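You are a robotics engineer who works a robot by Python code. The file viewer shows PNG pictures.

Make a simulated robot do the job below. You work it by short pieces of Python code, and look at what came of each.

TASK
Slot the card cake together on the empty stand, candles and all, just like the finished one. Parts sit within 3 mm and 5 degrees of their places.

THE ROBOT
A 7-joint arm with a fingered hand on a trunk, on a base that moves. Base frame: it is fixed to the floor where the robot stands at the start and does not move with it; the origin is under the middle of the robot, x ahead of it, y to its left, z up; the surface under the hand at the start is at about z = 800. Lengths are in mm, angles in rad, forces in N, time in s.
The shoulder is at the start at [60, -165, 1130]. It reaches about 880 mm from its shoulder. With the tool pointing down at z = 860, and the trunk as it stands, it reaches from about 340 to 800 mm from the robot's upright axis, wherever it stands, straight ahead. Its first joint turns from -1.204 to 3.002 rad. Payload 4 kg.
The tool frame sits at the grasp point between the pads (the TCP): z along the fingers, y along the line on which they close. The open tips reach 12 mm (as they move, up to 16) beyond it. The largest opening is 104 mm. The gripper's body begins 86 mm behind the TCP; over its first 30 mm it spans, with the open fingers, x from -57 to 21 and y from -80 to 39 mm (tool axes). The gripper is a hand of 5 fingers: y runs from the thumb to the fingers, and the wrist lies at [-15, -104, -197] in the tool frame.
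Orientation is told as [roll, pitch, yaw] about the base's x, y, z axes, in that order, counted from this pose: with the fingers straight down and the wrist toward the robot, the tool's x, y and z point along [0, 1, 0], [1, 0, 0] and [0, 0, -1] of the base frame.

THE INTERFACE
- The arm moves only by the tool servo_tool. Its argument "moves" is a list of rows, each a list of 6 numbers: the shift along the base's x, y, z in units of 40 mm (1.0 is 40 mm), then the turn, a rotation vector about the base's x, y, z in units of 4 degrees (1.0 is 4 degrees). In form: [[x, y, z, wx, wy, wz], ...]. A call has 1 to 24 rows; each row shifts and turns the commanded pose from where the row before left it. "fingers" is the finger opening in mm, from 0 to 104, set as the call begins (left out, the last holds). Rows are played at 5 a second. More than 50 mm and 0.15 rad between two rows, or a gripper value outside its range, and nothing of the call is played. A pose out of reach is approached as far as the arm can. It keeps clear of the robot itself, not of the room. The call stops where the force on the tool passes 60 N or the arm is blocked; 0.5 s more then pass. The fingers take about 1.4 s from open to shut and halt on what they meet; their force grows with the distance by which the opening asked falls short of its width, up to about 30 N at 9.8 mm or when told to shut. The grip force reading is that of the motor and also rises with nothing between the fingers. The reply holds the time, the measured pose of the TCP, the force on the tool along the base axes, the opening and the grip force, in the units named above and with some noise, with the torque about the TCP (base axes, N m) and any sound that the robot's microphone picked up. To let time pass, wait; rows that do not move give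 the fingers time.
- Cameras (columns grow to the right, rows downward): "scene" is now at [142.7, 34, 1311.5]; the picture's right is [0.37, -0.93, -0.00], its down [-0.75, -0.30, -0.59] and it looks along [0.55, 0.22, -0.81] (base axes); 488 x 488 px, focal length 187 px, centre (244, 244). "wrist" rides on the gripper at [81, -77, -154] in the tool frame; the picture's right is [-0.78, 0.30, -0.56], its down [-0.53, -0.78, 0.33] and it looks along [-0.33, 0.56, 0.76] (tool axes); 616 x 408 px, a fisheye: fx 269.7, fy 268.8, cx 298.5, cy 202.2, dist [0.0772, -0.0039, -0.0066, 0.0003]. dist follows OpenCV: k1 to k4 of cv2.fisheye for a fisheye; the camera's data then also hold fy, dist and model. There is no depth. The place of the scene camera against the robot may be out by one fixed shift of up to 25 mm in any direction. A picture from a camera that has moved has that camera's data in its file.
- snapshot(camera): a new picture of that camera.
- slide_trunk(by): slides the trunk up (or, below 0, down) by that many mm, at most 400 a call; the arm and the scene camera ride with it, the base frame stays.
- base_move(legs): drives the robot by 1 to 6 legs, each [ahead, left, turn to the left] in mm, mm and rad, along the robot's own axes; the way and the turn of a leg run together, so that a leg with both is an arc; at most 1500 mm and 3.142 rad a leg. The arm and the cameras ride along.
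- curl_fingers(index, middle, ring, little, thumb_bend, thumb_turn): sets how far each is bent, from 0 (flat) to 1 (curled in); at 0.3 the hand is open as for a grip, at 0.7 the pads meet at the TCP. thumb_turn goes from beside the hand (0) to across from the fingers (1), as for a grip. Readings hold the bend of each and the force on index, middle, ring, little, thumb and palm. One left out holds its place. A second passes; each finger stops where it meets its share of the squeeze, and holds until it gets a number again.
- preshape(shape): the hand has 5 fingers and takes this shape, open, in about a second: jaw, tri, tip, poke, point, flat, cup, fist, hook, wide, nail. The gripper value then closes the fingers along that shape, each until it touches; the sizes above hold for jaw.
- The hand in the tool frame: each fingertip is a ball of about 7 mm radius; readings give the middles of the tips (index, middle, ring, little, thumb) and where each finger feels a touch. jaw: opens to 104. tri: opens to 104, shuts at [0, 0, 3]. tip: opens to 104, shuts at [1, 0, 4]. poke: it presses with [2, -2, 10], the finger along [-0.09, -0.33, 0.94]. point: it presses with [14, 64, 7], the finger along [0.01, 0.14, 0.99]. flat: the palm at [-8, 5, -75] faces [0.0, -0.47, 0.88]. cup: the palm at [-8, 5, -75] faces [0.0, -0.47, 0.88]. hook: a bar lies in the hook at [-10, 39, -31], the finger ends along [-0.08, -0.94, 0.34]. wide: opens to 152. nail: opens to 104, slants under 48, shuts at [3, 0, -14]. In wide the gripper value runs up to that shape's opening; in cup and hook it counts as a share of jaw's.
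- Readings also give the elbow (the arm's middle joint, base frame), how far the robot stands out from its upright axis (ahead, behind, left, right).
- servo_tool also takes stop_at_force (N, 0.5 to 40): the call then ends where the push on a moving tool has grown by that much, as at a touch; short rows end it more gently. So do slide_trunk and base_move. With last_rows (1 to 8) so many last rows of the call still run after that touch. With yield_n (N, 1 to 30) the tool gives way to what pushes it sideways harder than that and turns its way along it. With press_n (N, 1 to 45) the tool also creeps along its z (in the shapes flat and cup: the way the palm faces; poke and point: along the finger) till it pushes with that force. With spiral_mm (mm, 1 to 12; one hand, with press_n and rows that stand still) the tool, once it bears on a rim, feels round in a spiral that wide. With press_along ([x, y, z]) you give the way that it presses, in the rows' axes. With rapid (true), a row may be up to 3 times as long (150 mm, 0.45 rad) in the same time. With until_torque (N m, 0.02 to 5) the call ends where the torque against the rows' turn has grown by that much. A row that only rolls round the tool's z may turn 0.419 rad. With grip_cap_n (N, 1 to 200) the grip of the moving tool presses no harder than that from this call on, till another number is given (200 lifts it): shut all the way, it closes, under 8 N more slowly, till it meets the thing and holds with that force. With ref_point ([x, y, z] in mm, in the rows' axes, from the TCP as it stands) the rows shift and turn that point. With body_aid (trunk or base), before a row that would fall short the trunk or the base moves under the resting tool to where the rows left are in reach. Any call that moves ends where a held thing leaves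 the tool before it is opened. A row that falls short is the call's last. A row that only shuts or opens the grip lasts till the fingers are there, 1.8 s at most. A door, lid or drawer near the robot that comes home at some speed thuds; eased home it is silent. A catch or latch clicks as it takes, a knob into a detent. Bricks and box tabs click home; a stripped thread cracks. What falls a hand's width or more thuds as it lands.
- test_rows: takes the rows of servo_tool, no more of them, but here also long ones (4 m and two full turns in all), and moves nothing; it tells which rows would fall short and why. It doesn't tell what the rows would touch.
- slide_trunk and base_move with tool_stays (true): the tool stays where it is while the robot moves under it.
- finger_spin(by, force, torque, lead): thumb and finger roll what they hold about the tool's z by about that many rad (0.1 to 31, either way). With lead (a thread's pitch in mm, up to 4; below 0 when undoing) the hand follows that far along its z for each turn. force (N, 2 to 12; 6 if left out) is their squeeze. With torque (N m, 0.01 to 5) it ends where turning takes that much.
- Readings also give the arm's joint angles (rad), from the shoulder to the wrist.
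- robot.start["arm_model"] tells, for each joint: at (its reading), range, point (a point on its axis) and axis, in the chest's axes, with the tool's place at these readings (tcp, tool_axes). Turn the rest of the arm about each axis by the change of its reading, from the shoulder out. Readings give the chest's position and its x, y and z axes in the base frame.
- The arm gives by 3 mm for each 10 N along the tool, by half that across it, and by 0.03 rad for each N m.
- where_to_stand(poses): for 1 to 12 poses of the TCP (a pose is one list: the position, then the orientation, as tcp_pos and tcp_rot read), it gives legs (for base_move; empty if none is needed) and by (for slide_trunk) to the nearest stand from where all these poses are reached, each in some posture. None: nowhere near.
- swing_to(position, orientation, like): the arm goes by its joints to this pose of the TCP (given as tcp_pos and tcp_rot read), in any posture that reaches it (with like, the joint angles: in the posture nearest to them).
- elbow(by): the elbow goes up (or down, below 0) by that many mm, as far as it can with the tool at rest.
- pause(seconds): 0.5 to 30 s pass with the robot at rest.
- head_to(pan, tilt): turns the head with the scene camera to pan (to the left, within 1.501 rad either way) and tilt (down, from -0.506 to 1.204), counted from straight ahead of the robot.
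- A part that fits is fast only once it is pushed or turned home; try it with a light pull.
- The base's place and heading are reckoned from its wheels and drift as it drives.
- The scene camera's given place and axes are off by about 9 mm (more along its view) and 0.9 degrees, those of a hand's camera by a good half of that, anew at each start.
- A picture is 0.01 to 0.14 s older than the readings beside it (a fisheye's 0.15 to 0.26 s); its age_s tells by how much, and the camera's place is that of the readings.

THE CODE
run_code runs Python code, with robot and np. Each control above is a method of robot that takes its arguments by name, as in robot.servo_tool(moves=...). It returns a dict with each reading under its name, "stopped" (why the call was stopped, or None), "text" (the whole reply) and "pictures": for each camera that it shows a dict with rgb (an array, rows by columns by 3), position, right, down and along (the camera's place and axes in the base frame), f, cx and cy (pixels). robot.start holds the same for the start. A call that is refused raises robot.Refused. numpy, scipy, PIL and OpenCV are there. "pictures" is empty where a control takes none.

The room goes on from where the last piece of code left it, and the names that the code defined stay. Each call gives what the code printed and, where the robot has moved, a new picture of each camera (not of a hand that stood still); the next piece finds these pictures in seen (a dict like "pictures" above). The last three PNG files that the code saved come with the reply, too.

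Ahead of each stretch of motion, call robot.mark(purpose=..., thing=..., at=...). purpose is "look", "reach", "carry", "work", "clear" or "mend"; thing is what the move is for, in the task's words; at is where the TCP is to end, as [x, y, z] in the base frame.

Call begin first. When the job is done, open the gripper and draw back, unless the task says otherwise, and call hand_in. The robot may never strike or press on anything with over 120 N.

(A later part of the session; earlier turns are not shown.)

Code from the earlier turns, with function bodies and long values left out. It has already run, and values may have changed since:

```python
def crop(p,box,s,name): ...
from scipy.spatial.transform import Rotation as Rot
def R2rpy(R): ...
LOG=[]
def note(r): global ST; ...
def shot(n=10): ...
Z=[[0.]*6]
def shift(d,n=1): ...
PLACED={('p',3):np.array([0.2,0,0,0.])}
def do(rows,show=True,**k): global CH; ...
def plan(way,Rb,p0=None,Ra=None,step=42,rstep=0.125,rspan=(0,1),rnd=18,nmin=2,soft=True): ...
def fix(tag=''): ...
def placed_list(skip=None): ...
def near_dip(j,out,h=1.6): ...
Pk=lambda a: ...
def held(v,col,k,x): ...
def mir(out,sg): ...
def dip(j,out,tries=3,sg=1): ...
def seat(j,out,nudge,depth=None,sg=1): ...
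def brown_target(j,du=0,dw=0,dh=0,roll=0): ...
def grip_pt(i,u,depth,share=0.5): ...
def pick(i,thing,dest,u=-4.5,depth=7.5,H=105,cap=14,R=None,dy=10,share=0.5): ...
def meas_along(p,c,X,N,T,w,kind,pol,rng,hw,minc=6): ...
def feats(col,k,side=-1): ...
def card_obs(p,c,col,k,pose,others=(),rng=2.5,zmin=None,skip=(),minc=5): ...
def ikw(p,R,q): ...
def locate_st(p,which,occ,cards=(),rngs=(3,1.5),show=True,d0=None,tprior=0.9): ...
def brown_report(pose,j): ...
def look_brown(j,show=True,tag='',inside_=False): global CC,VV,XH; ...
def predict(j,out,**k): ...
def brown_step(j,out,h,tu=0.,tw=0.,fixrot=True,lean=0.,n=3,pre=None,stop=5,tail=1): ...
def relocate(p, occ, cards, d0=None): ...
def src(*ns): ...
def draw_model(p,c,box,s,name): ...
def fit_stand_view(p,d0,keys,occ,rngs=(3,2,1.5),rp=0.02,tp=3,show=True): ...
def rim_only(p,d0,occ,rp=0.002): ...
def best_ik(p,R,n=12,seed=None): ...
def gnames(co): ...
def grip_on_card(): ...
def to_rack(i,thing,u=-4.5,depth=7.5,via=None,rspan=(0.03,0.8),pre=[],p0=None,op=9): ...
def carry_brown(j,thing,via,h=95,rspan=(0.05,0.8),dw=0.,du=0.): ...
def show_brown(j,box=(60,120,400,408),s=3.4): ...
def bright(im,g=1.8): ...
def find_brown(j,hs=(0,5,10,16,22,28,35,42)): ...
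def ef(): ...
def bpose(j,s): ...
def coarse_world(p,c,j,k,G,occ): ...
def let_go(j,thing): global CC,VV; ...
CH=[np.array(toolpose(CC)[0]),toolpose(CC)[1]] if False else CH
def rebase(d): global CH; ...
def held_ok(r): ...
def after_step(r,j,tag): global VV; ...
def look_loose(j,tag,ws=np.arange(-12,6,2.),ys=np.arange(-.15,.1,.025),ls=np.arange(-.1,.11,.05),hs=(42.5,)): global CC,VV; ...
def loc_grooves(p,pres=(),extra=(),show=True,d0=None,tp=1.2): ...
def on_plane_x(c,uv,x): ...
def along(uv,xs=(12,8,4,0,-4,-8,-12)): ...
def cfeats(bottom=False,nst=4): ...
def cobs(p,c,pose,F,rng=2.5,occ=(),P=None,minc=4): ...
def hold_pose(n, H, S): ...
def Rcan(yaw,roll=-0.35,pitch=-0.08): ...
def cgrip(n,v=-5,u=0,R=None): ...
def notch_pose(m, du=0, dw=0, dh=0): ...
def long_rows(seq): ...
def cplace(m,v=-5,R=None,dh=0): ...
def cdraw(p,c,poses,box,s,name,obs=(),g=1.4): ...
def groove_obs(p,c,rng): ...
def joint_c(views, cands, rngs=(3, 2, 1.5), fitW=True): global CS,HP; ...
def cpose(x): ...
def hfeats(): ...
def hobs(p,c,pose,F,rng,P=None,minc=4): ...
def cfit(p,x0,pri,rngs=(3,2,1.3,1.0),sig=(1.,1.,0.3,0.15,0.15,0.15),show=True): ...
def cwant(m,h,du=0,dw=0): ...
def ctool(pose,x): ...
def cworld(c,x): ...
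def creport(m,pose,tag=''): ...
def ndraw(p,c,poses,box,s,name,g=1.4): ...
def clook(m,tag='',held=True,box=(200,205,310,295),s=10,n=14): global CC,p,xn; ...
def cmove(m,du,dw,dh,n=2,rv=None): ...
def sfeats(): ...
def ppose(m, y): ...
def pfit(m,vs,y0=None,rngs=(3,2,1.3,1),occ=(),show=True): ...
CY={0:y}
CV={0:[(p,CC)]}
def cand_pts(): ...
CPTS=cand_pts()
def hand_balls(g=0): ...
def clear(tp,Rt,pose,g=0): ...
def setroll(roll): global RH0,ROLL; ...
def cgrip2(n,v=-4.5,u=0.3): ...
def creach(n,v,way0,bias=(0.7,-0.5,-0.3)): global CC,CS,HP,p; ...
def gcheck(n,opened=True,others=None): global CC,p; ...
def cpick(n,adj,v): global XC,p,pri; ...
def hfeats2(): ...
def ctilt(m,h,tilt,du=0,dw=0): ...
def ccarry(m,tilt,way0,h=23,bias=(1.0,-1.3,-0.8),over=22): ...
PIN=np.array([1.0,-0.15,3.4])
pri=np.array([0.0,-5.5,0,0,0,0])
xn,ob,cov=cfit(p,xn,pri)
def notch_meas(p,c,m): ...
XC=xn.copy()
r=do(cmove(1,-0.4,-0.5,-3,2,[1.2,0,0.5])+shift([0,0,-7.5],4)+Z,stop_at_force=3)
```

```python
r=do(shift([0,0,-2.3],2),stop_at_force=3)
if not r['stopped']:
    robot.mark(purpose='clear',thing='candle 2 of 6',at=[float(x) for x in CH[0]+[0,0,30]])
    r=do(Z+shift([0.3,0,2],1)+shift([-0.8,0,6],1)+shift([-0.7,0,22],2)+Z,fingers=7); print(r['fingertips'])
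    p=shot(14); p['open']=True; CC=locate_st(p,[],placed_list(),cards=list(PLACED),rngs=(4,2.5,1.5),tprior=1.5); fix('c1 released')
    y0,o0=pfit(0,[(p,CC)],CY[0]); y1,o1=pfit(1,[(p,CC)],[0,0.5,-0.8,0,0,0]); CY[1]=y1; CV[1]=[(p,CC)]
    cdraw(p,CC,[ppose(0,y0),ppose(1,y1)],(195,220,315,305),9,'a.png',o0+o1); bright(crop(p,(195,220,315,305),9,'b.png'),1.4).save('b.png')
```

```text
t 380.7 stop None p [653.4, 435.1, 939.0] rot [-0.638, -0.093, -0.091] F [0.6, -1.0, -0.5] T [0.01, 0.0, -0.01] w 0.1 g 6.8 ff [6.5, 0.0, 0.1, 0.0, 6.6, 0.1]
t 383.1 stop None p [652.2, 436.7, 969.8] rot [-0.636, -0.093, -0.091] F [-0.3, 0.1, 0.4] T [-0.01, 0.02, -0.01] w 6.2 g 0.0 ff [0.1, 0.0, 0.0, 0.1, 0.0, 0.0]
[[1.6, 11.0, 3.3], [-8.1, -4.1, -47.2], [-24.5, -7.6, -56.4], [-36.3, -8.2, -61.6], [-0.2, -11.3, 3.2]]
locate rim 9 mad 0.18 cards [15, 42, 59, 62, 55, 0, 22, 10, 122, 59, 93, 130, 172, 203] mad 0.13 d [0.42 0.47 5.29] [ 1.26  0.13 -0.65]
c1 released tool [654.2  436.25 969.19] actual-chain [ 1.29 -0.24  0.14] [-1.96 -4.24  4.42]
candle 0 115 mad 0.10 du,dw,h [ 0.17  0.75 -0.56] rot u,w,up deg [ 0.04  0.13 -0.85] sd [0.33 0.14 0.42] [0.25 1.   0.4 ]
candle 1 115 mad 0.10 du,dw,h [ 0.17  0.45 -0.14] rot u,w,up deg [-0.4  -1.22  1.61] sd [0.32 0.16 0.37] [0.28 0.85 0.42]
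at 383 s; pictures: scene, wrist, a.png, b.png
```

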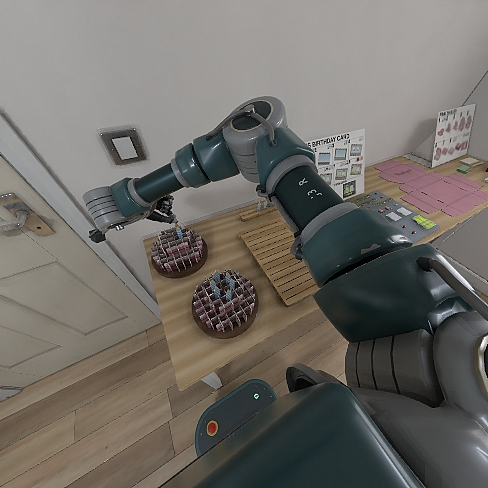

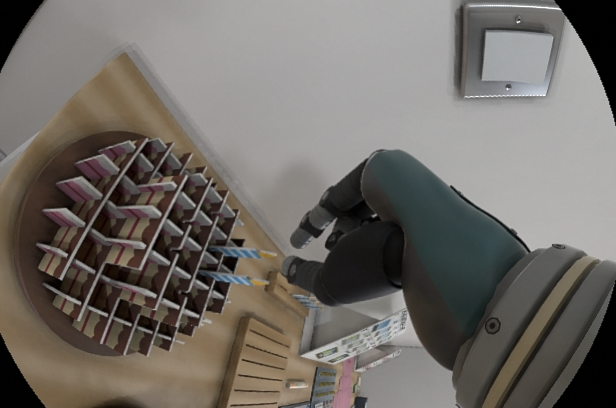

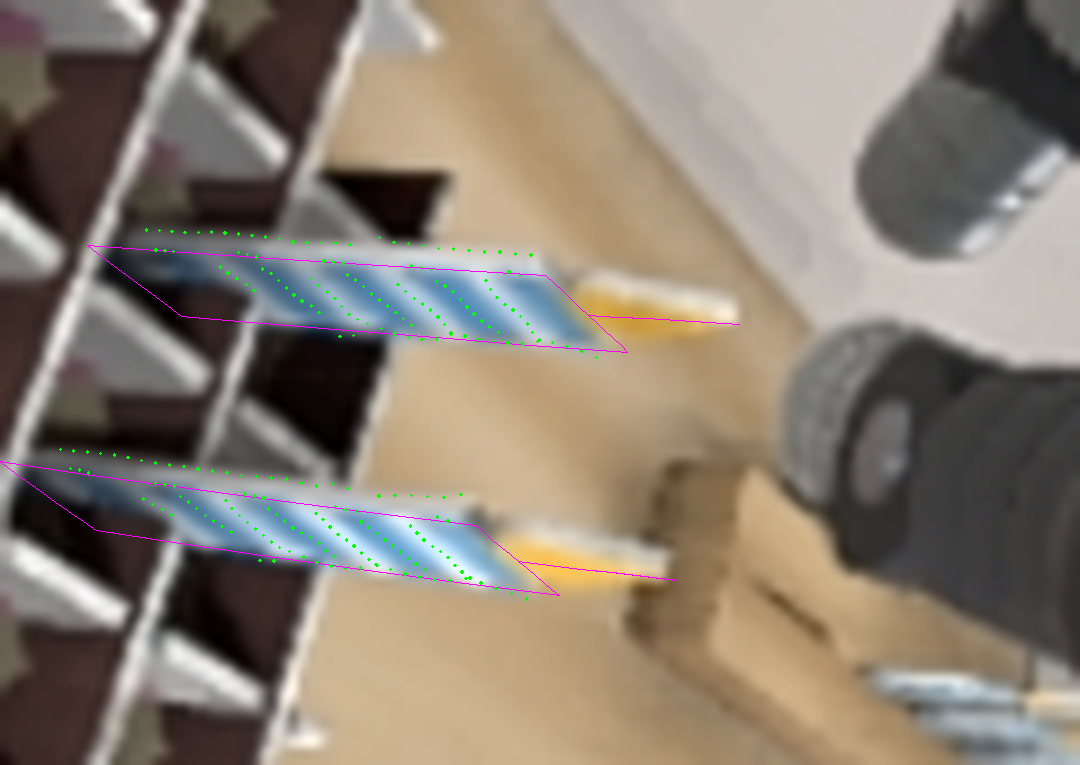

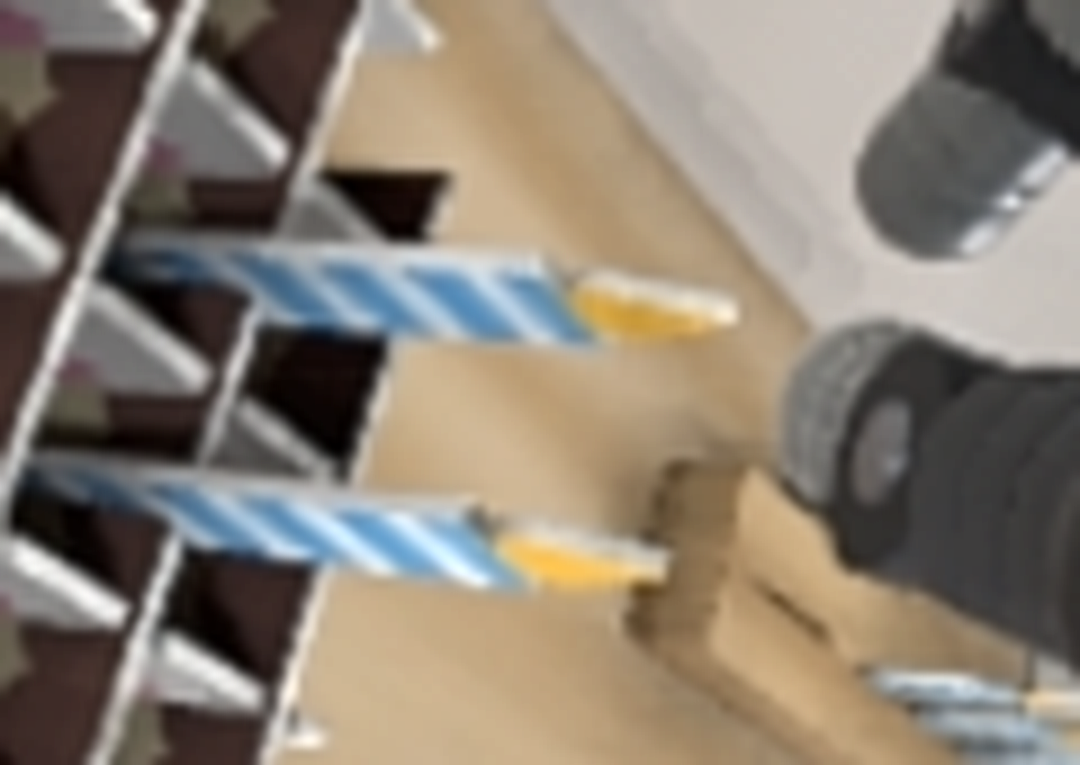

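```python
CV[0].append((p,CC))
setroll(-0.35)
e=creach(2,-6.5,[CH[0]+[12,-50,8]],bias=(0.9,-0.6,-0.8))
```

```text
15 every row is in reach
fingertips at the last pose, as now be
t 386.5 stop None p [708.8, 68.4, 855.7] rot [-0.358, -0.082, 0.0] F [-0.4, 0.4, 0.1] T [-0.01, -0.04, -0.01] w 12.0 g 0.1 ff [0.0, 0.1, 0.0, 0.1, 0.0, 0.0]
[[1.6, 12.3, 4.2], [-9.2, -2.8, -47.2], [-24.5, -7.6, -56.4], [-36.3, -8.2, -61.6], [0.0, -15.1, 3.4]] [1.555, 0.892, -2.098, 1.187, -2.274, 0.574, -2.349]
161 d [1.58 1.31 0.92] [-0.47 -1.22  0.9 ] grooves 25 [(0, 63, 0.08), (1, 63, 0.08), (2, 62, 0.09)]
180 d [ 0.9  -0.57  3.41] [-1.31  0.54  0.37] grooves 9 [(2, 62, 0.1)]
dH [-0.07  0.27 -0.33] du [-0.1  -0.05  0.19  0.   -0.   -0.  ] lean [-1.47  0.88  2.57 -0.    0.    0.  ] W 7.578949455486648
c2 tool [708.09  68.76 855.73] actual-chain [-0.54 -1.02  0.34] [-1.28 -2.9  -2.17]
pinch in candle frame u,w,v [-0.62 -1.46 -5.04]
at 387 s; pictures: scene, wrist, a.png
```

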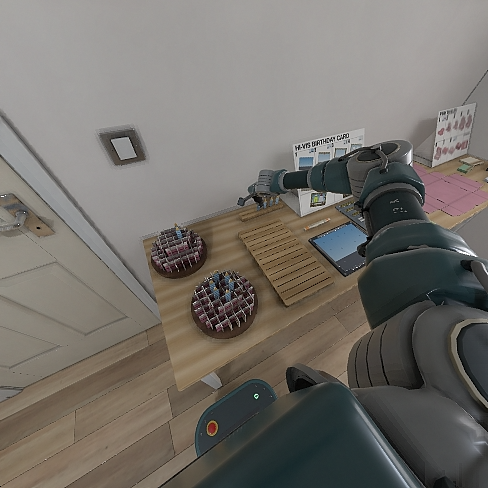

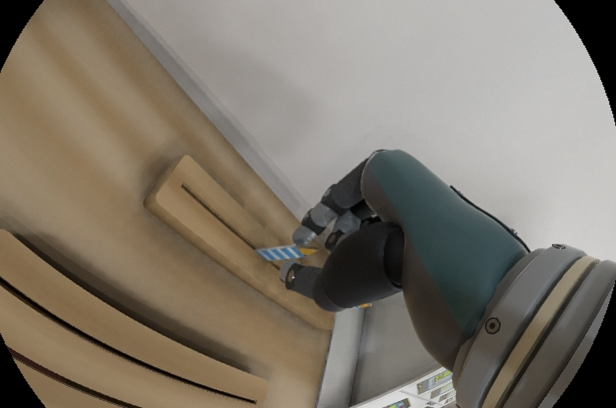

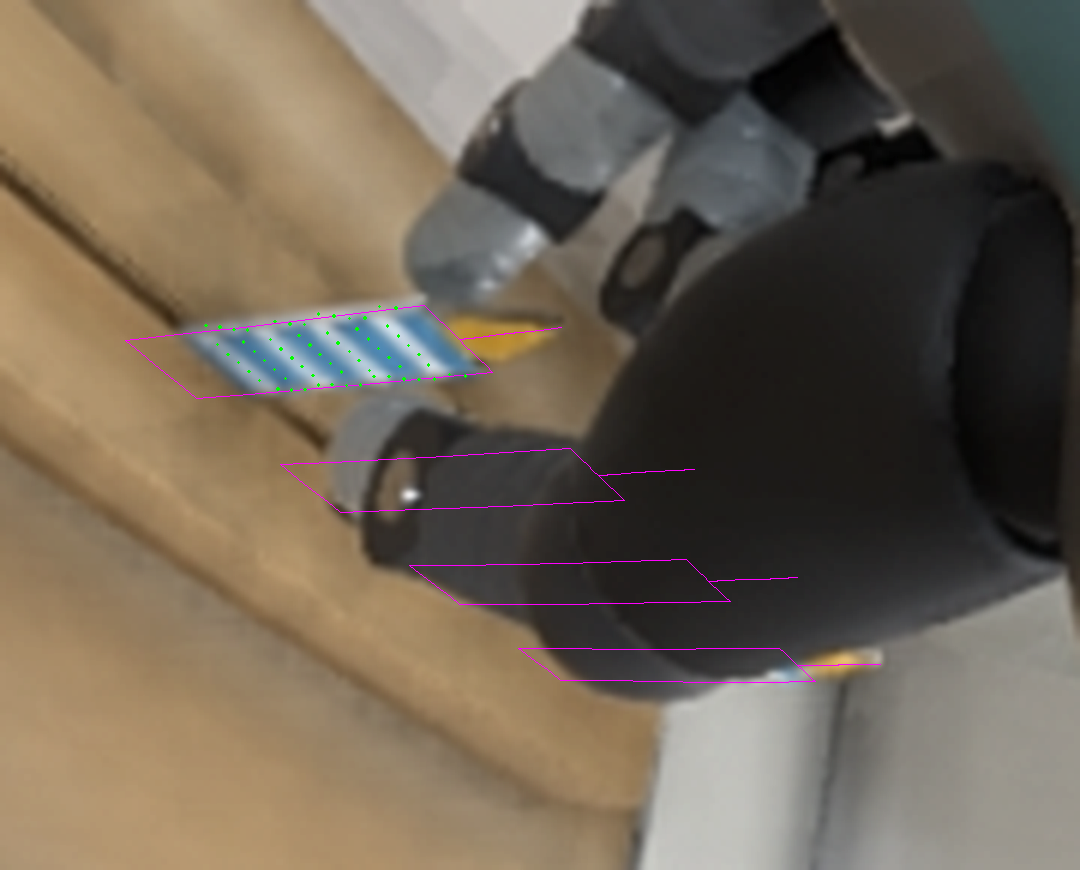

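```python
cpick(2,[1.2,0.6,-1.3],-6.5)
```

```text
t 388.0 stop None p [710.4, 68.4, 853.7] rot [-0.357, -0.081, -0.002] F [0.0, 0.0, 0.5] T [0.01, 0.01, -0.03] w 0.1 g 7.4 ff [6.3, 0.1, 0.0, 0.0, 6.0, 0.0]
   mean force [0.21, 0.09, 0.31]
[[1.8, 4.6, 3.7], [-7.4, -2.8, -53.4], [-25.1, -6.7, -61.9], [-35.8, -7.2, -65.8], [-0.9, -7.6, 2.5]] [[1.9, 0.1, 3.8], None, None, None, [0.2, -2.3, 3.4]]
t 389.6 stop None p [710.8, 68.6, 879.8] rot [-0.357, -0.081, 0.0] F [-0.2, 0.6, -0.4] T [-0.02, 0.01, 0.0] w 0.1 g 6.9 ff [5.9, 0.1, 0.0, 0.0, 6.0, 0.0]
[[1.8, 4.6, 3.7], [-8.0, -2.2, -59.7], [-25.2, -3.6, -66.4], [-37.1, -5.2, -70.6], [-0.9, -7.6, 2.5]] [[1.1, -0.2, 2.6], None, None, None, [1.3, -1.1, 3.7]]
cfit 93 mad 0.09 u,v,w [ 0.25 -6.72 -0.05] rot(u,w,up) deg [-5.39 -1.3  -9.73] sd [0.47 0.42 0.24] [0.42 0.71 0.4 ] [('w2', 0.03), ('w3', 0.02), ('w4', -0.02), ('b1', -0.04), ('b2', -0.01), ('b3', -0.07), ('side1', -0.15), ('side-1', 0.1), ('sideW', 0.11), ('w1', 0.04)]
at 390 s; pictures: scene, wrist, a.png
```

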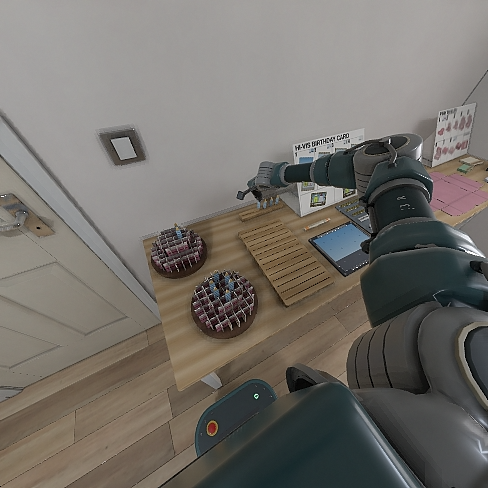

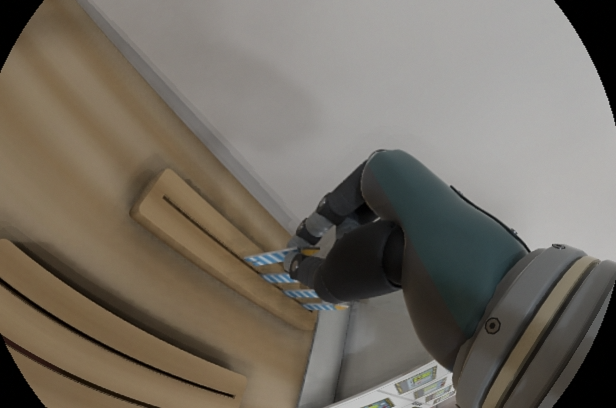

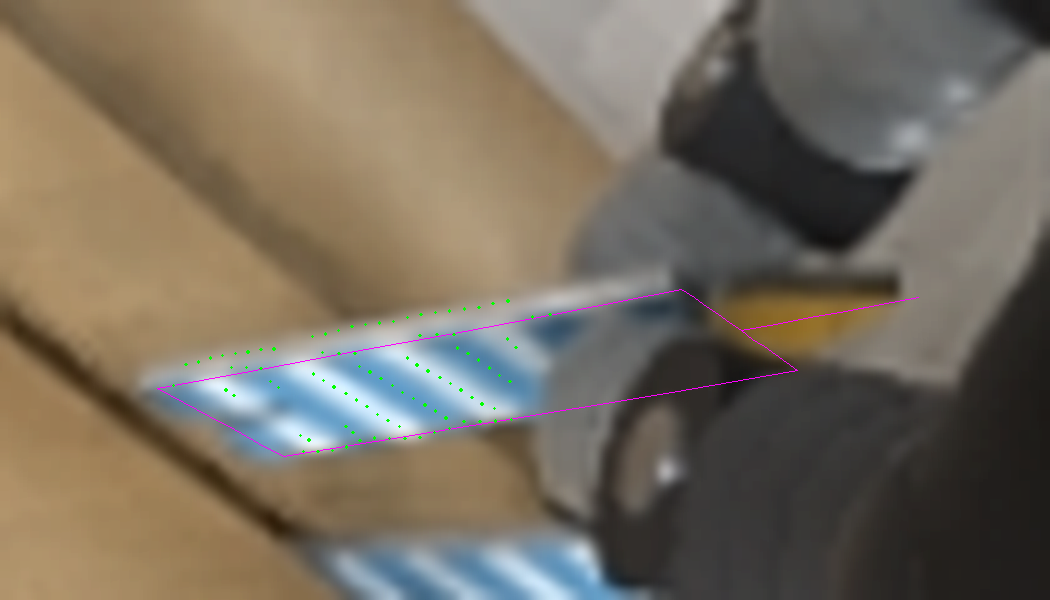

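```python
def setpin(k=3):
    global PIN
    L=[]
    for r in LOG[::-1]:
        t=r.get('touch')
        if not t or t[0] is None or t[4] is None: break
        L.append((np.array(t[0])+np.array(t[4]))/2)
        if len(L)==k: break
    ft=np.array(ST['fingertips']); mid=(ft[0]+ft[4])/2+[0.3,0.4,0.1]
    PIN=mid if not L else (mid*1.5+np.sum(L,0))/(1.5+len(L)); print('PIN',PIN)
setpin(); XC,ob,cov=cfit(p,XC,pri)
TGT=(-0.1,0.4)
def clook(m,tag='',box=(200,205,310,295),s=10,n=14):
    global CC,p,xn,XC
    p=shot(n); CC=locate_st(p,[],placed_list(),cards=list(PLACED),rngs=(4,2.5,1.5),tprior=1.5); fix(tag)
    setpin(); xn,ob,cov=cfit(p,XC,pri); XC=xn.copy(); pose=cworld(CC,xn); b=creport(m,pose,'candle')
    a=ndraw(p,CC,[pose],box,s,'a.png'); bright(crop(p,box,s,'b.png'),1.4).save('b.png'); return b
def ccarry(m,tilt,wayf,h=22,bias=(1.0,-1.0,-0.5)):
    Q_,Rq=ctool(ctilt(m,h,tilt,*TGT),XC); Rq=Rot.from_rotvec(-np.array([-1,-2,3])/1000).as_matrix()@Rq; Q_=Q_-np.array(bias)
    rows=plan(wayf(Q_)+[Q_],Rq,rspan=(0.05,0.8))+Z*2
    # clearance of the held candle and the fingers from the standing candles along the rows
    pp,RR=CH[0].copy(),CH[1].copy(); cl=[]
    for row in rows:
        for k in range(6):
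            pp=pp+np.array(row[:3])*40/6; RR=Rot.from_rotvec(np.radians(np.array(row[3:])*4/6)).as_matrix()@RR
            if pp[1]>350:
                th,Rh=cpose(XC); Xh=pp+RR@th+np.array([[u,0,v] for u in(-7.5,0,7.5) for v in (-51,-40,-30,-20,-10)])@(RR@Rh).T
                cl.append([min([clear(pp,RR,ppose(j,CY[j])) for j in CY]),min([np.linalg.norm(Xh[:,None]-(ppose(j,CY[j])[0]+CPTS[::7]@ppose(j,CY[j])[1].T)[None],axis=2).min() for j in CY]),Xh[:,2].min()-904.85])
    cl=np.min(cl,0); tr=robot.test_rows(moves=rows)['text']; print(len(rows),tr[:22],Q_,R2rpy(Rq),'clearances',cl)
    if not tr.startswith('every') or cl[0]<4 or cl[1]<9 or cl[2]<3: return
    r=do(rows); print(r['fingertips'],r['touch'])
    return clook(m,'c%d above'%m,box=(195,200,315,300),s=9)
ccarry(2,0,lambda Q:[CH[0]+[-3,25,50],[640,260,990],Q+[0,-90,32],Q+[0,-25,22]])
```

```text
PIN [ 0.96 -0.97  3.3 ]
cfit 93 mad 0.09 u,v,w [-0.53 -7.52 -0.3 ] rot(u,w,up) deg [-5.09 -1.15 -9.75] sd [0.47 0.42 0.24] [0.42 0.73 0.4 ] [('w2', 0.02), ('w3', 0.02), ('w4', -0.01), ('b1', -0.05), ('b2', -0.01), ('b3', -0.06), ('side1', -0.15), ('side-1', 0.12), ('sideW', 0.12), ('w1', 0.03)]
17 every row is in reach
 [607.68 459.73 957.48] [-0.37 -0.16 -0.18] clearances [15.54 21.29  5.6 ]
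t 393.1 stop None p [610.5, 459.7, 957.2] rot [-0.37, -0.164, -0.182] F [-0.3, -0.5, 0.0] T [-0.02, 0.01, 0.0] w 0.1 g 6.8 ff [5.8, 0.0, 0.0, 0.1, 5.7, 0.0]
   mean force [-0.49, 0.1, 0.2]
[[2.1, 4.2, 3.8], [-8.0, -2.2, -59.7], [-25.2, -3.6, -66.4], [-37.1, -5.2, -70.6], [0.6, -7.5, 1.3]] [[2.5, -0.5, 2.9], None, None, None, [2.3, -1.3, 2.9]]
locate rim 9 mad 0.16 cards [15, 41, 59, 70, 60, 61, 40, 16, 104, 56, 78, 124, 145, 164] mad 0.11 d [0.02 0.42 4.17] [-0.42  1.02 -0.93]
c2 above tool [609.36 460.25 957.61] actual-chain [1.67 0.52 0.13] [-2.81  0.71  1.88]
PIN [ 1.58 -1.01  3.03]
cfit 90 mad 0.06 u,v,w [-0.5  -7.28 -0.21] rot(u,w,up) deg [-3.76 -1.49 -6.58] sd [0.44 0.41 0.25] [0.43 0.72 0.43] [('w2', 0.09), ('w3', -0.02), ('w4', 0.1), ('b1', -0.08), ('b2', 0.05), ('b3', -0.14), ('side1', 0.03), ('side-1', 0.02), ('sideW', 0.01), ('w1', -0.03)]
candle bottom du,dw,h [ 2.24  1.95 22.44] top du,dw [2.05 0.84] rot about u,w,up (deg) [-1.24  0.25 -3.2 ]
at 393 s; pictures: scene, wrist, a.png, b.png
```

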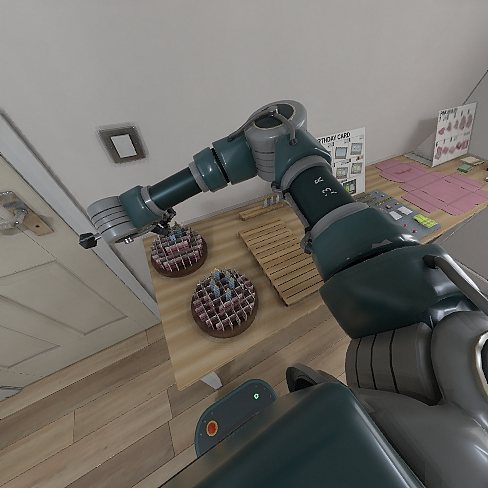

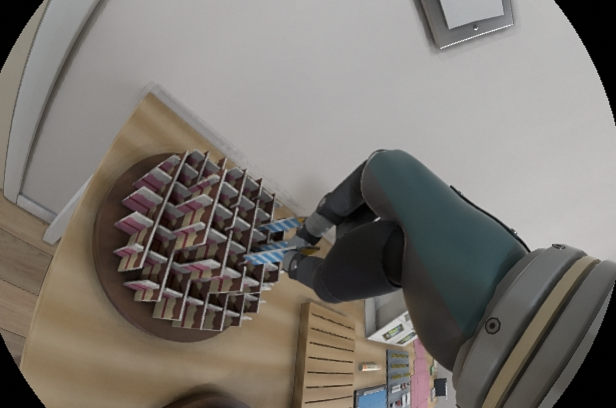

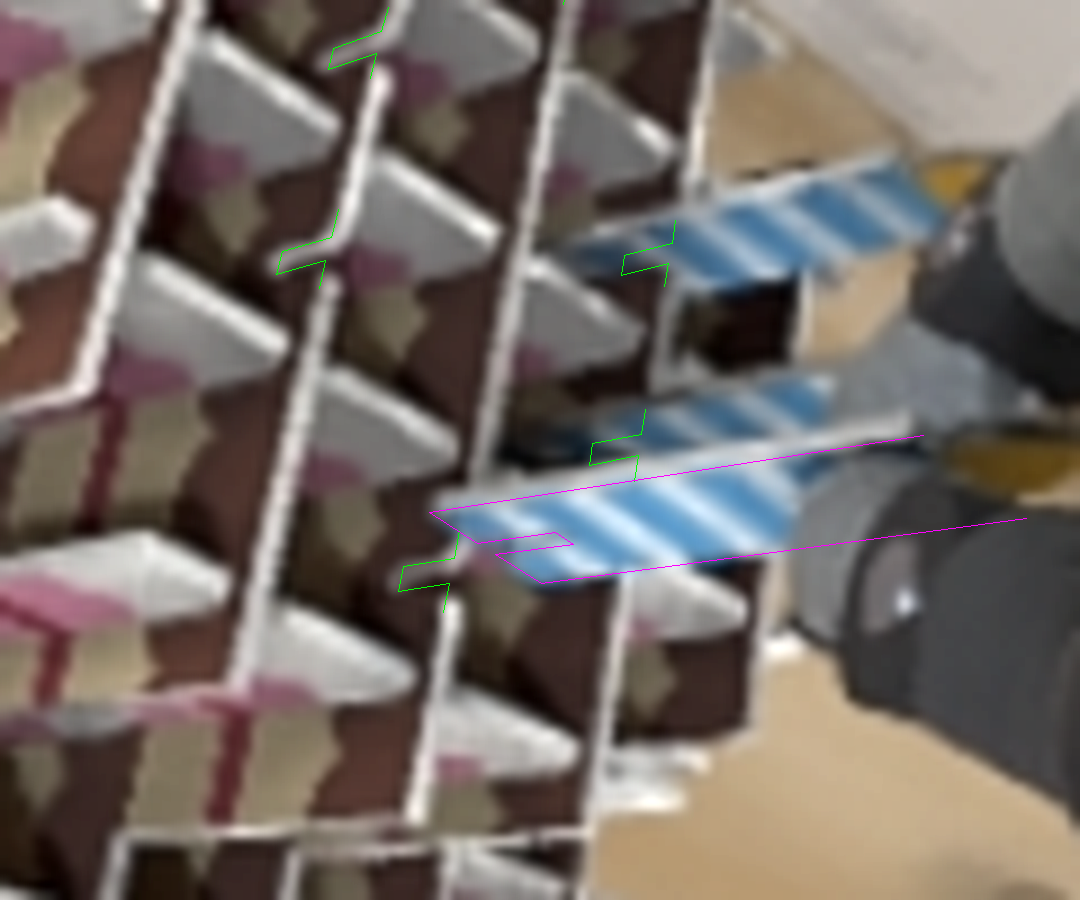

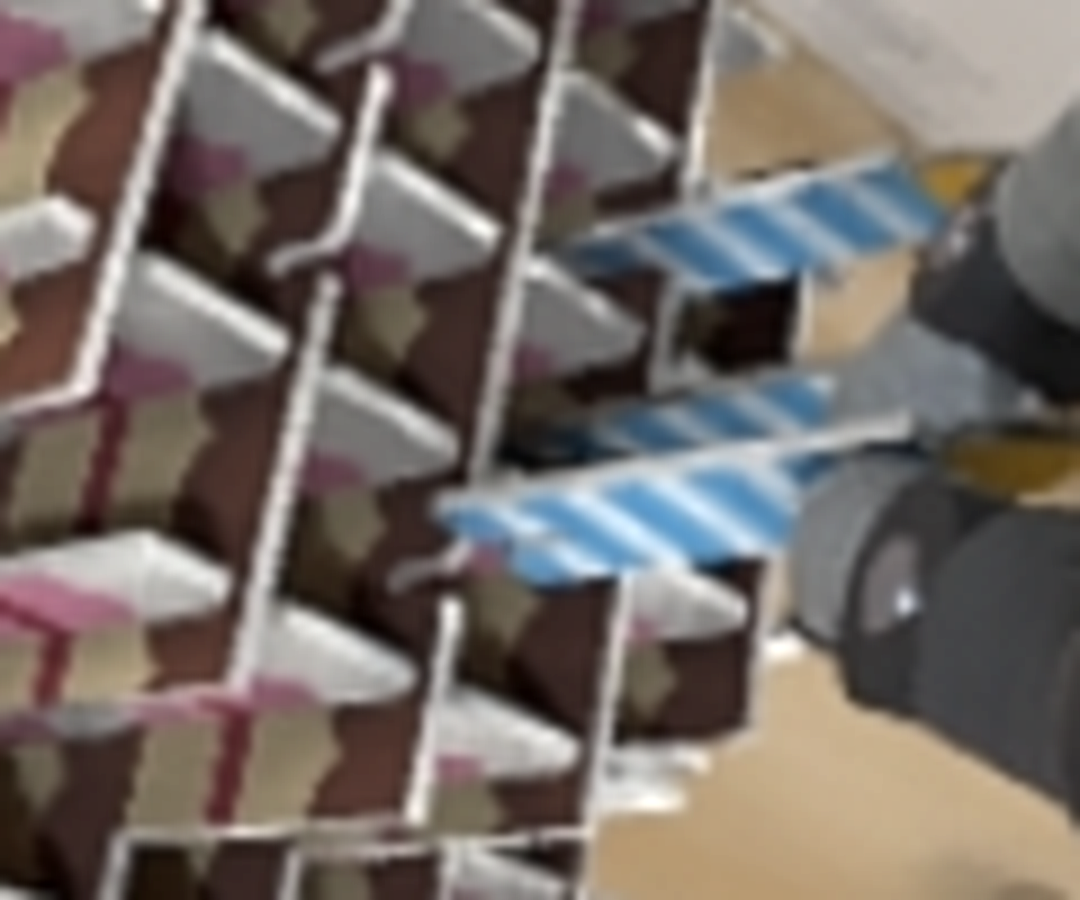

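```python
r=do(cmove(2,-1.8,-1.0,-4.2,2,[1.3,-0.25,3.3])+Z*2,stop_at_force=3); print(r['fingertips'],r['touch'])
clook(2,'c2 h18',box=(200,205,320,305),s=9)
```

```text
t 394.1 stop None p [607.5, 458.3, 952.1] rot [-0.377, -0.142, -0.129] F [0.7, -0.3, 0.2] T [0.0, 0.03, -0.01] w 0.1 g 6.8 ff [5.8, 0.0, 0.0, 0.1, 5.8, 0.0]
   mean force [-0.04, -0.05, -0.15]
[[2.1, 4.2, 3.8], [-8.0, -2.2, -59.7], [-25.2, -3.6, -66.4], [-37.1, -5.2, -70.6], [0.6, -7.5, 1.3]] [[1.7, -0.2, 2.4], None, None, None, [1.9, -2.4, 3.4]]
locate rim 8 mad 0.18 cards [16, 37, 54, 71, 60, 63, 46, 17, 99, 48, 78, 123, 137, 151] mad 0.12 d [-0.51  0.58  4.12] [-0.93 -1.74 -0.01]
c2 h18 tool [608.33 457.95 952.46] actual-chain [ 0.57 -0.16 -0.82] [-4.1   1.03 -2.2 ]
PIN [ 1.75 -1.05  2.87]
cfit 87 mad 0.08 u,v,w [-0.56 -7.52 -0.18] rot(u,w,up) deg [-4.01 -1.44 -6.8 ] sd [0.44 0.41 0.25] [0.43 0.7  0.45] [('w2', -0.03), ('w3', 0.05), ('w4', 0.09), ('b1', -0.04), ('b2', -0.02), ('b3', -0.11), ('side1', -0.0), ('side-1', 0.06), ('sideW', -0.01), ('w1', 0.02)]
candle bottom du,dw,h [-0.1  -0.41 17.6 ] top du,dw [ 0.01 -0.1 ] rot about u,w,up (deg) [ 0.34 -0.12  0.08]
at 394 s; pictures: scene, wrist, a.png, b.png
```

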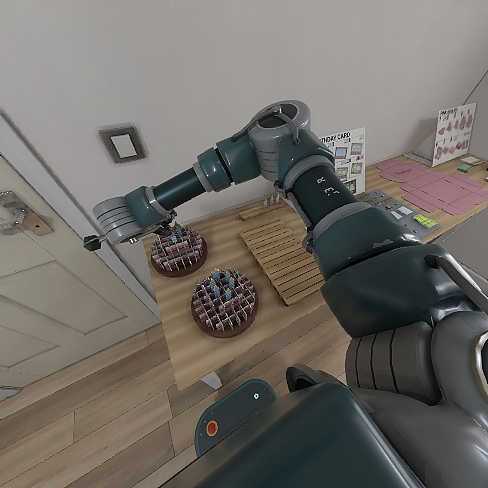

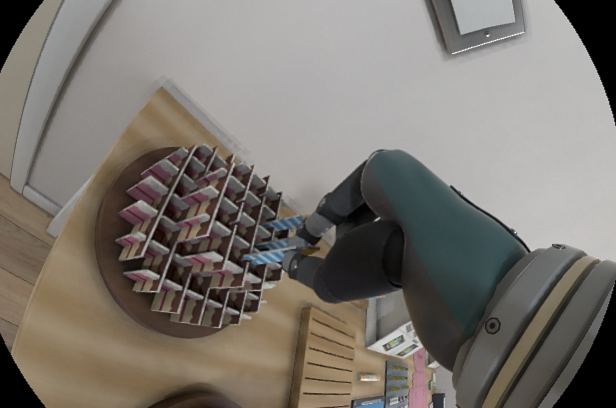

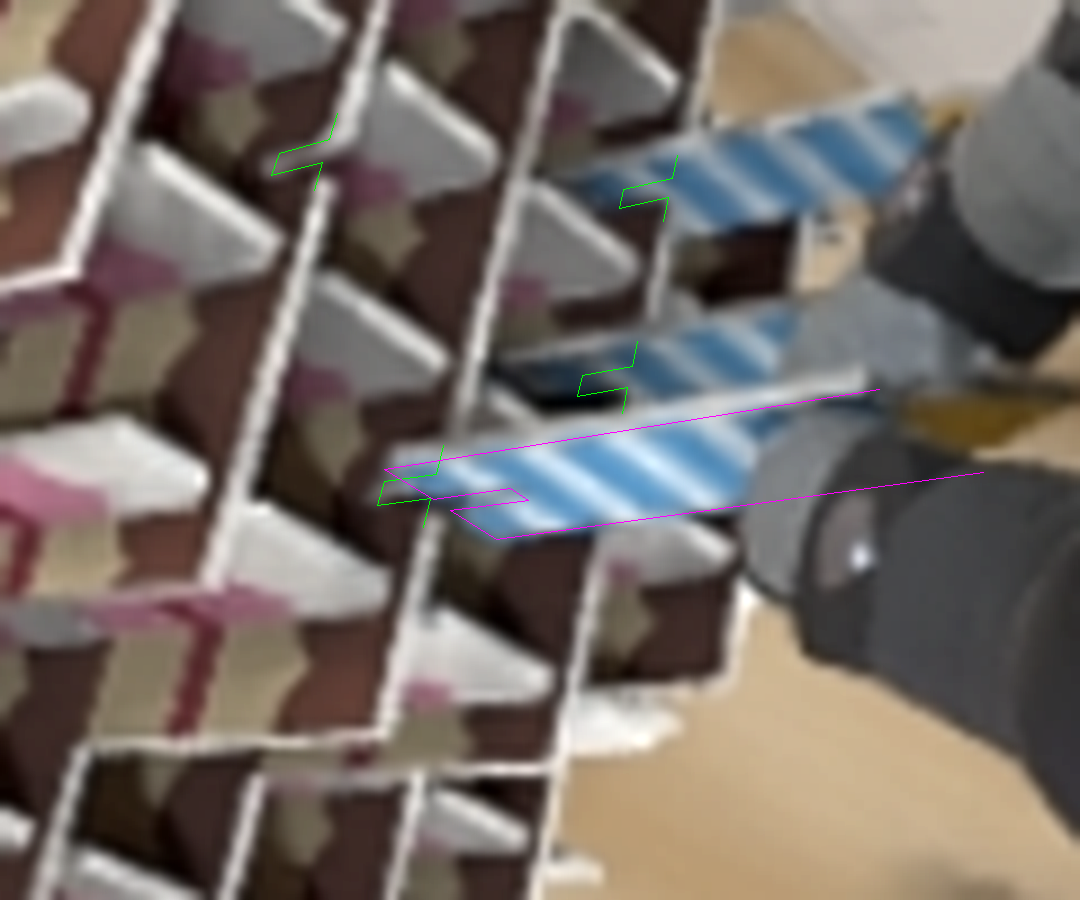

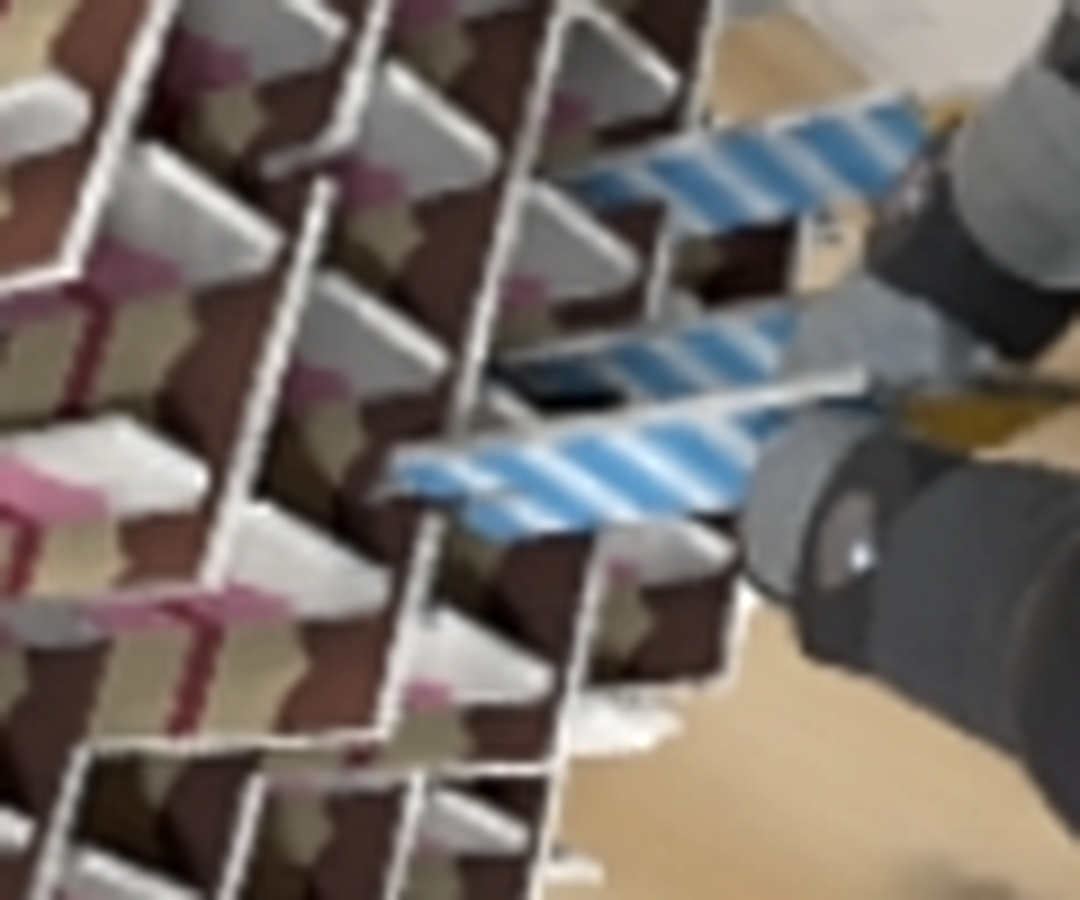

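```python
r=do(cmove(2,0,0.7,-1,1)+shift([0,0,-14],7)+Z,stop_at_force=3); print(r['fingertips'],r['touch'])
clook(2,'c2 h3',box=(205,205,325,305),s=9)
```

```text
t 396.1 stop None p [606.1, 456.9, 937.5] rot [-0.377, -0.142, -0.129] F [0.4, 0.0, -0.3] T [0.0, -0.03, -0.01] w 0.1 g 6.7 ff [5.9, 0.0, 0.1, 0.0, 5.7, 0.0]
[[2.1, 4.2, 3.8], [-8.0, -2.2, -59.7], [-25.2, -3.6, -66.4], [-37.1, -5.2, -70.6], [0.6, -7.5, 1.3]] [[3.0, 0.0, 3.6], None, None, None, [2.9, -2.6, 3.3]]
locate rim 8 mad 0.12 cards [15, 34, 59, 65, 57, 59, 42, 17, 95, 34, 71, 104, 129, 144] mad 0.13 d [0.33 0.77 4.7 ] [-0.67  0.59 -1.11]
c2 h3 tool [607.23 457.78 937.91] actual-chain [-1.23 -0.31 -0.38] [-5.77  0.13 -3.51]
PIN [ 2.14 -1.19  2.94]
cfit 89 mad 0.09 u,v,w [-0.48 -7.87 -0.28] rot(u,w,up) deg [-2.42 -1.64 -6.49] sd [0.45 0.43 0.25] [0.46 0.75 0.44] [('w2', 0.05), ('w3', -0.01), ('w4', 0.17), ('b1', -0.04), ('b2', -0.05), ('b3', -0.13), ('side1', -0.04), ('side-1', 0.13), ('sideW', 0.07), ('w1', 0.06)]
candle bottom du,dw,h [-0.03 -0.22  3.19] top du,dw [ 0.06 -1.4 ] rot about u,w,up (deg) [-1.32 -0.1  -0.28]
at 396 s; pictures: scene, wrist, a.png, b.png
```

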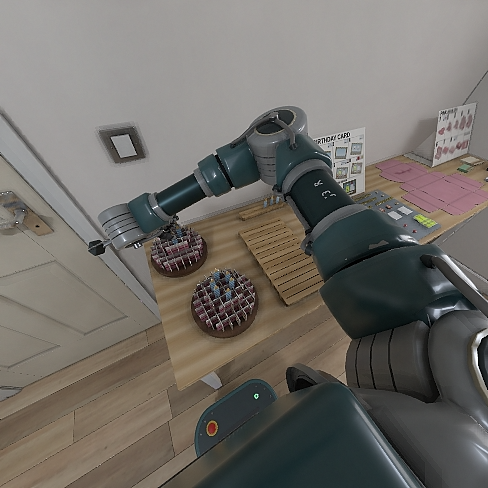

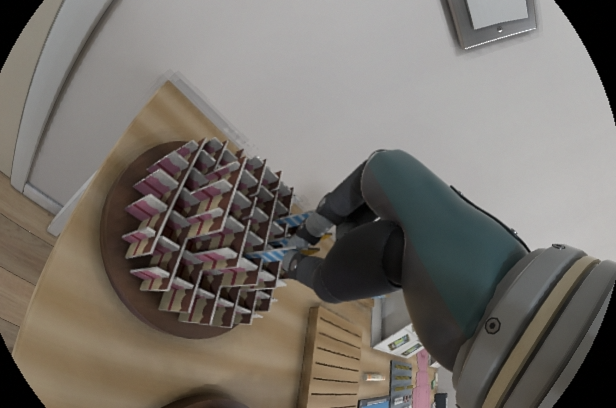

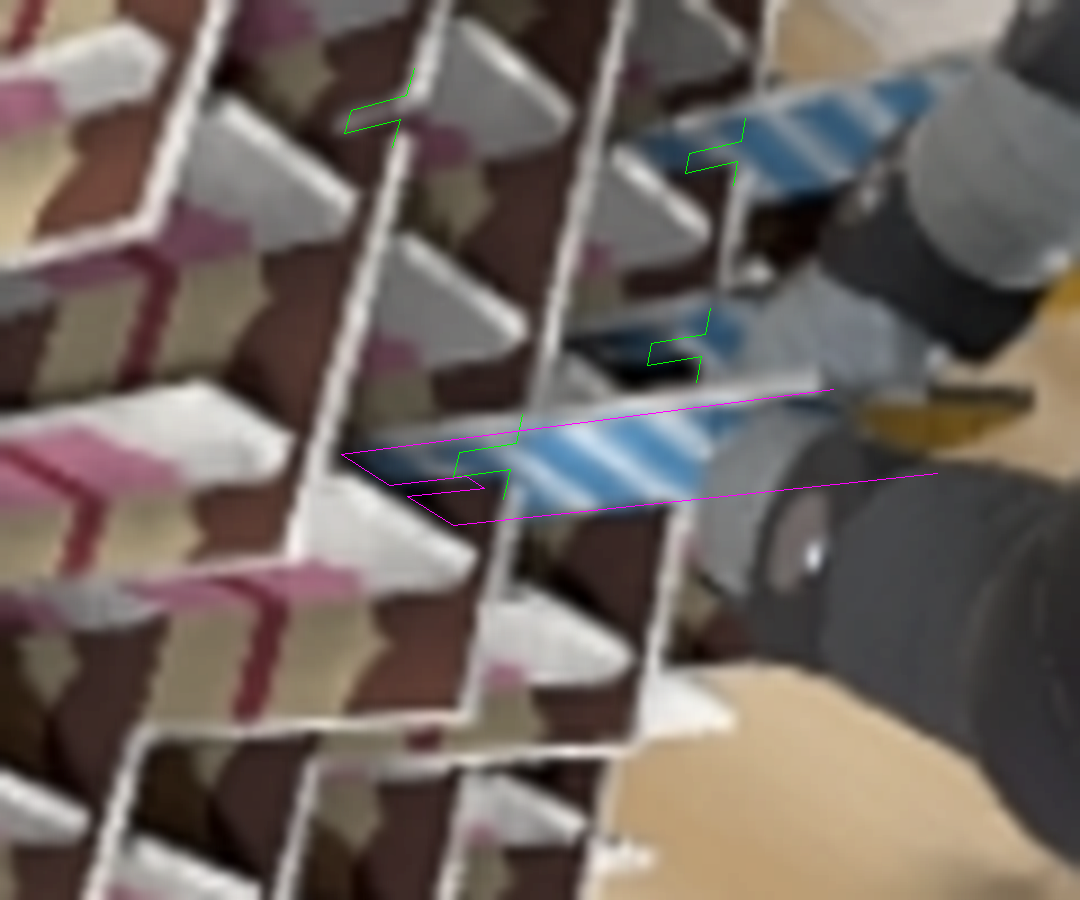

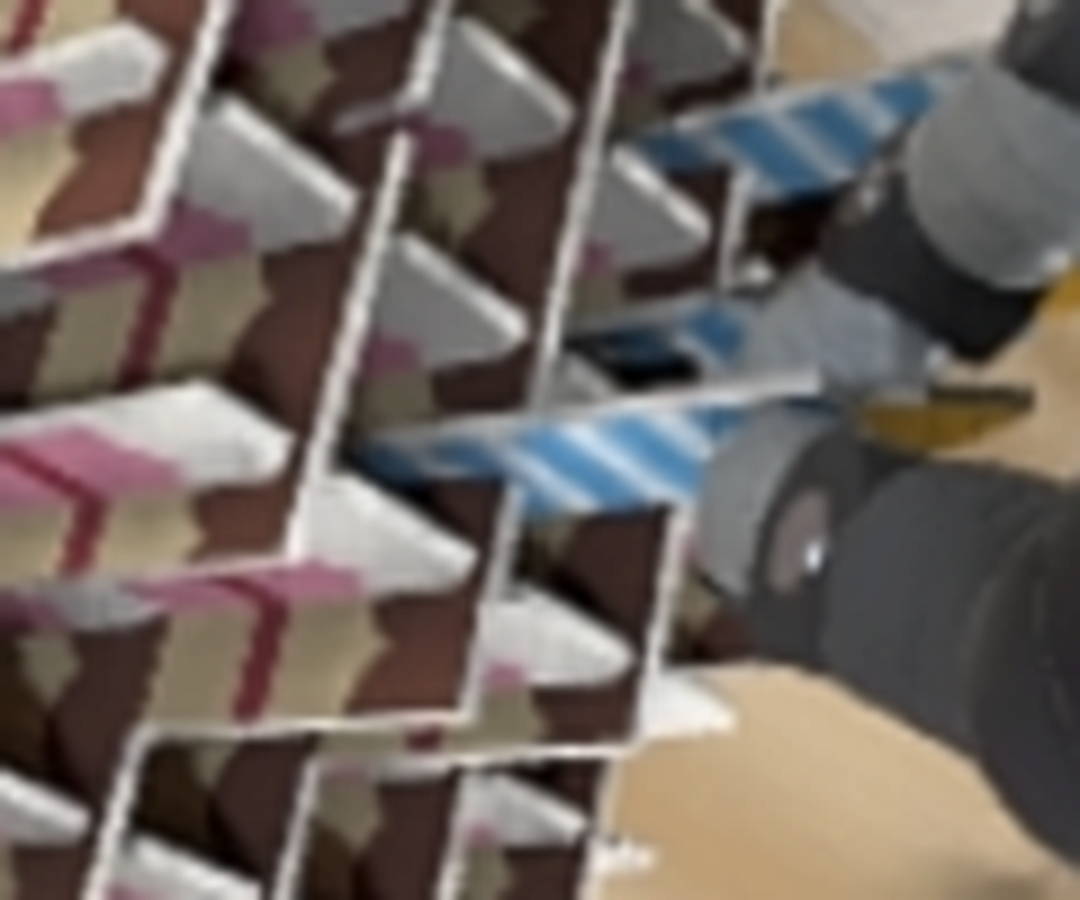

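```python
def crelease(m,dx,f=11,up=32,back=0,box=(195,200,315,305)):
    global p,CC
    robot.mark(purpose='clear',thing='candle %d of 6'%(m+1),at=[float(x) for x in CH[0]+[dx+back,0,up]])
    r=do(shift([dx,0,0],1)+shift([0,0,2],1)+shift([back/2,0,6],1)+shift([back/2,0,up-8],2)+Z,fingers=f); print(r['fingertips'])
    p=shot(14); p['open']=True; CC=locate_st(p,[],placed_list(),cards=list(PLACED),rngs=(4,2.5,1.5),tprior=1.5); fix('c%d released'%m)
    y1,o1=pfit(m,[(p,CC)],[0,0.3,-0.6,0,0,0]); CY[m]=y1; CV[m]=[(p,CC)]
    cdraw(p,CC,[ppose(j,CY[j]) for j in CY],box,9,'a.png',o1); bright(crop(p,box,9,'b.png'),1.4).save('b.png')
crelease(2,1.0)
```

```text
t 397.8 stop None p [608.3, 458.1, 970.2] rot [-0.377, -0.142, -0.129] F [-0.2, 1.1, -0.1] T [0.0, -0.01, -0.02] w 12.9 g 0.2 ff [0.0, 0.0, 0.1, 0.1, 0.0, 0.1]
[[-0.3, 13.1, 3.3], [-8.7, -4.3, -49.3], [-25.1, -6.9, -57.9], [-36.4, -7.5, -64.0], [-0.2, -13.5, 3.4]]
locate rim 8 mad 0.13 cards [17, 44, 68, 78, 66, 65, 44, 20, 104, 67, 82, 125, 145, 155] mad 0.11 d [-0.17  0.54  4.61] [ 0.43 -0.58  0.29]
c2 released tool [608.39 457.45 969.43] actual-chain [-1.07 -0.64 -0.85] [-4.43  1.36 -2.88]
candle 2 112 mad 0.08 du,dw,h [-0.17 -0.21 -0.42] rot u,w,up deg [ 0.01 -0.24  3.  ] sd [0.3  0.19 0.48] [0.26 0.71 0.44]
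at 398 s; pictures: scene, wrist, a.png, b.png
```

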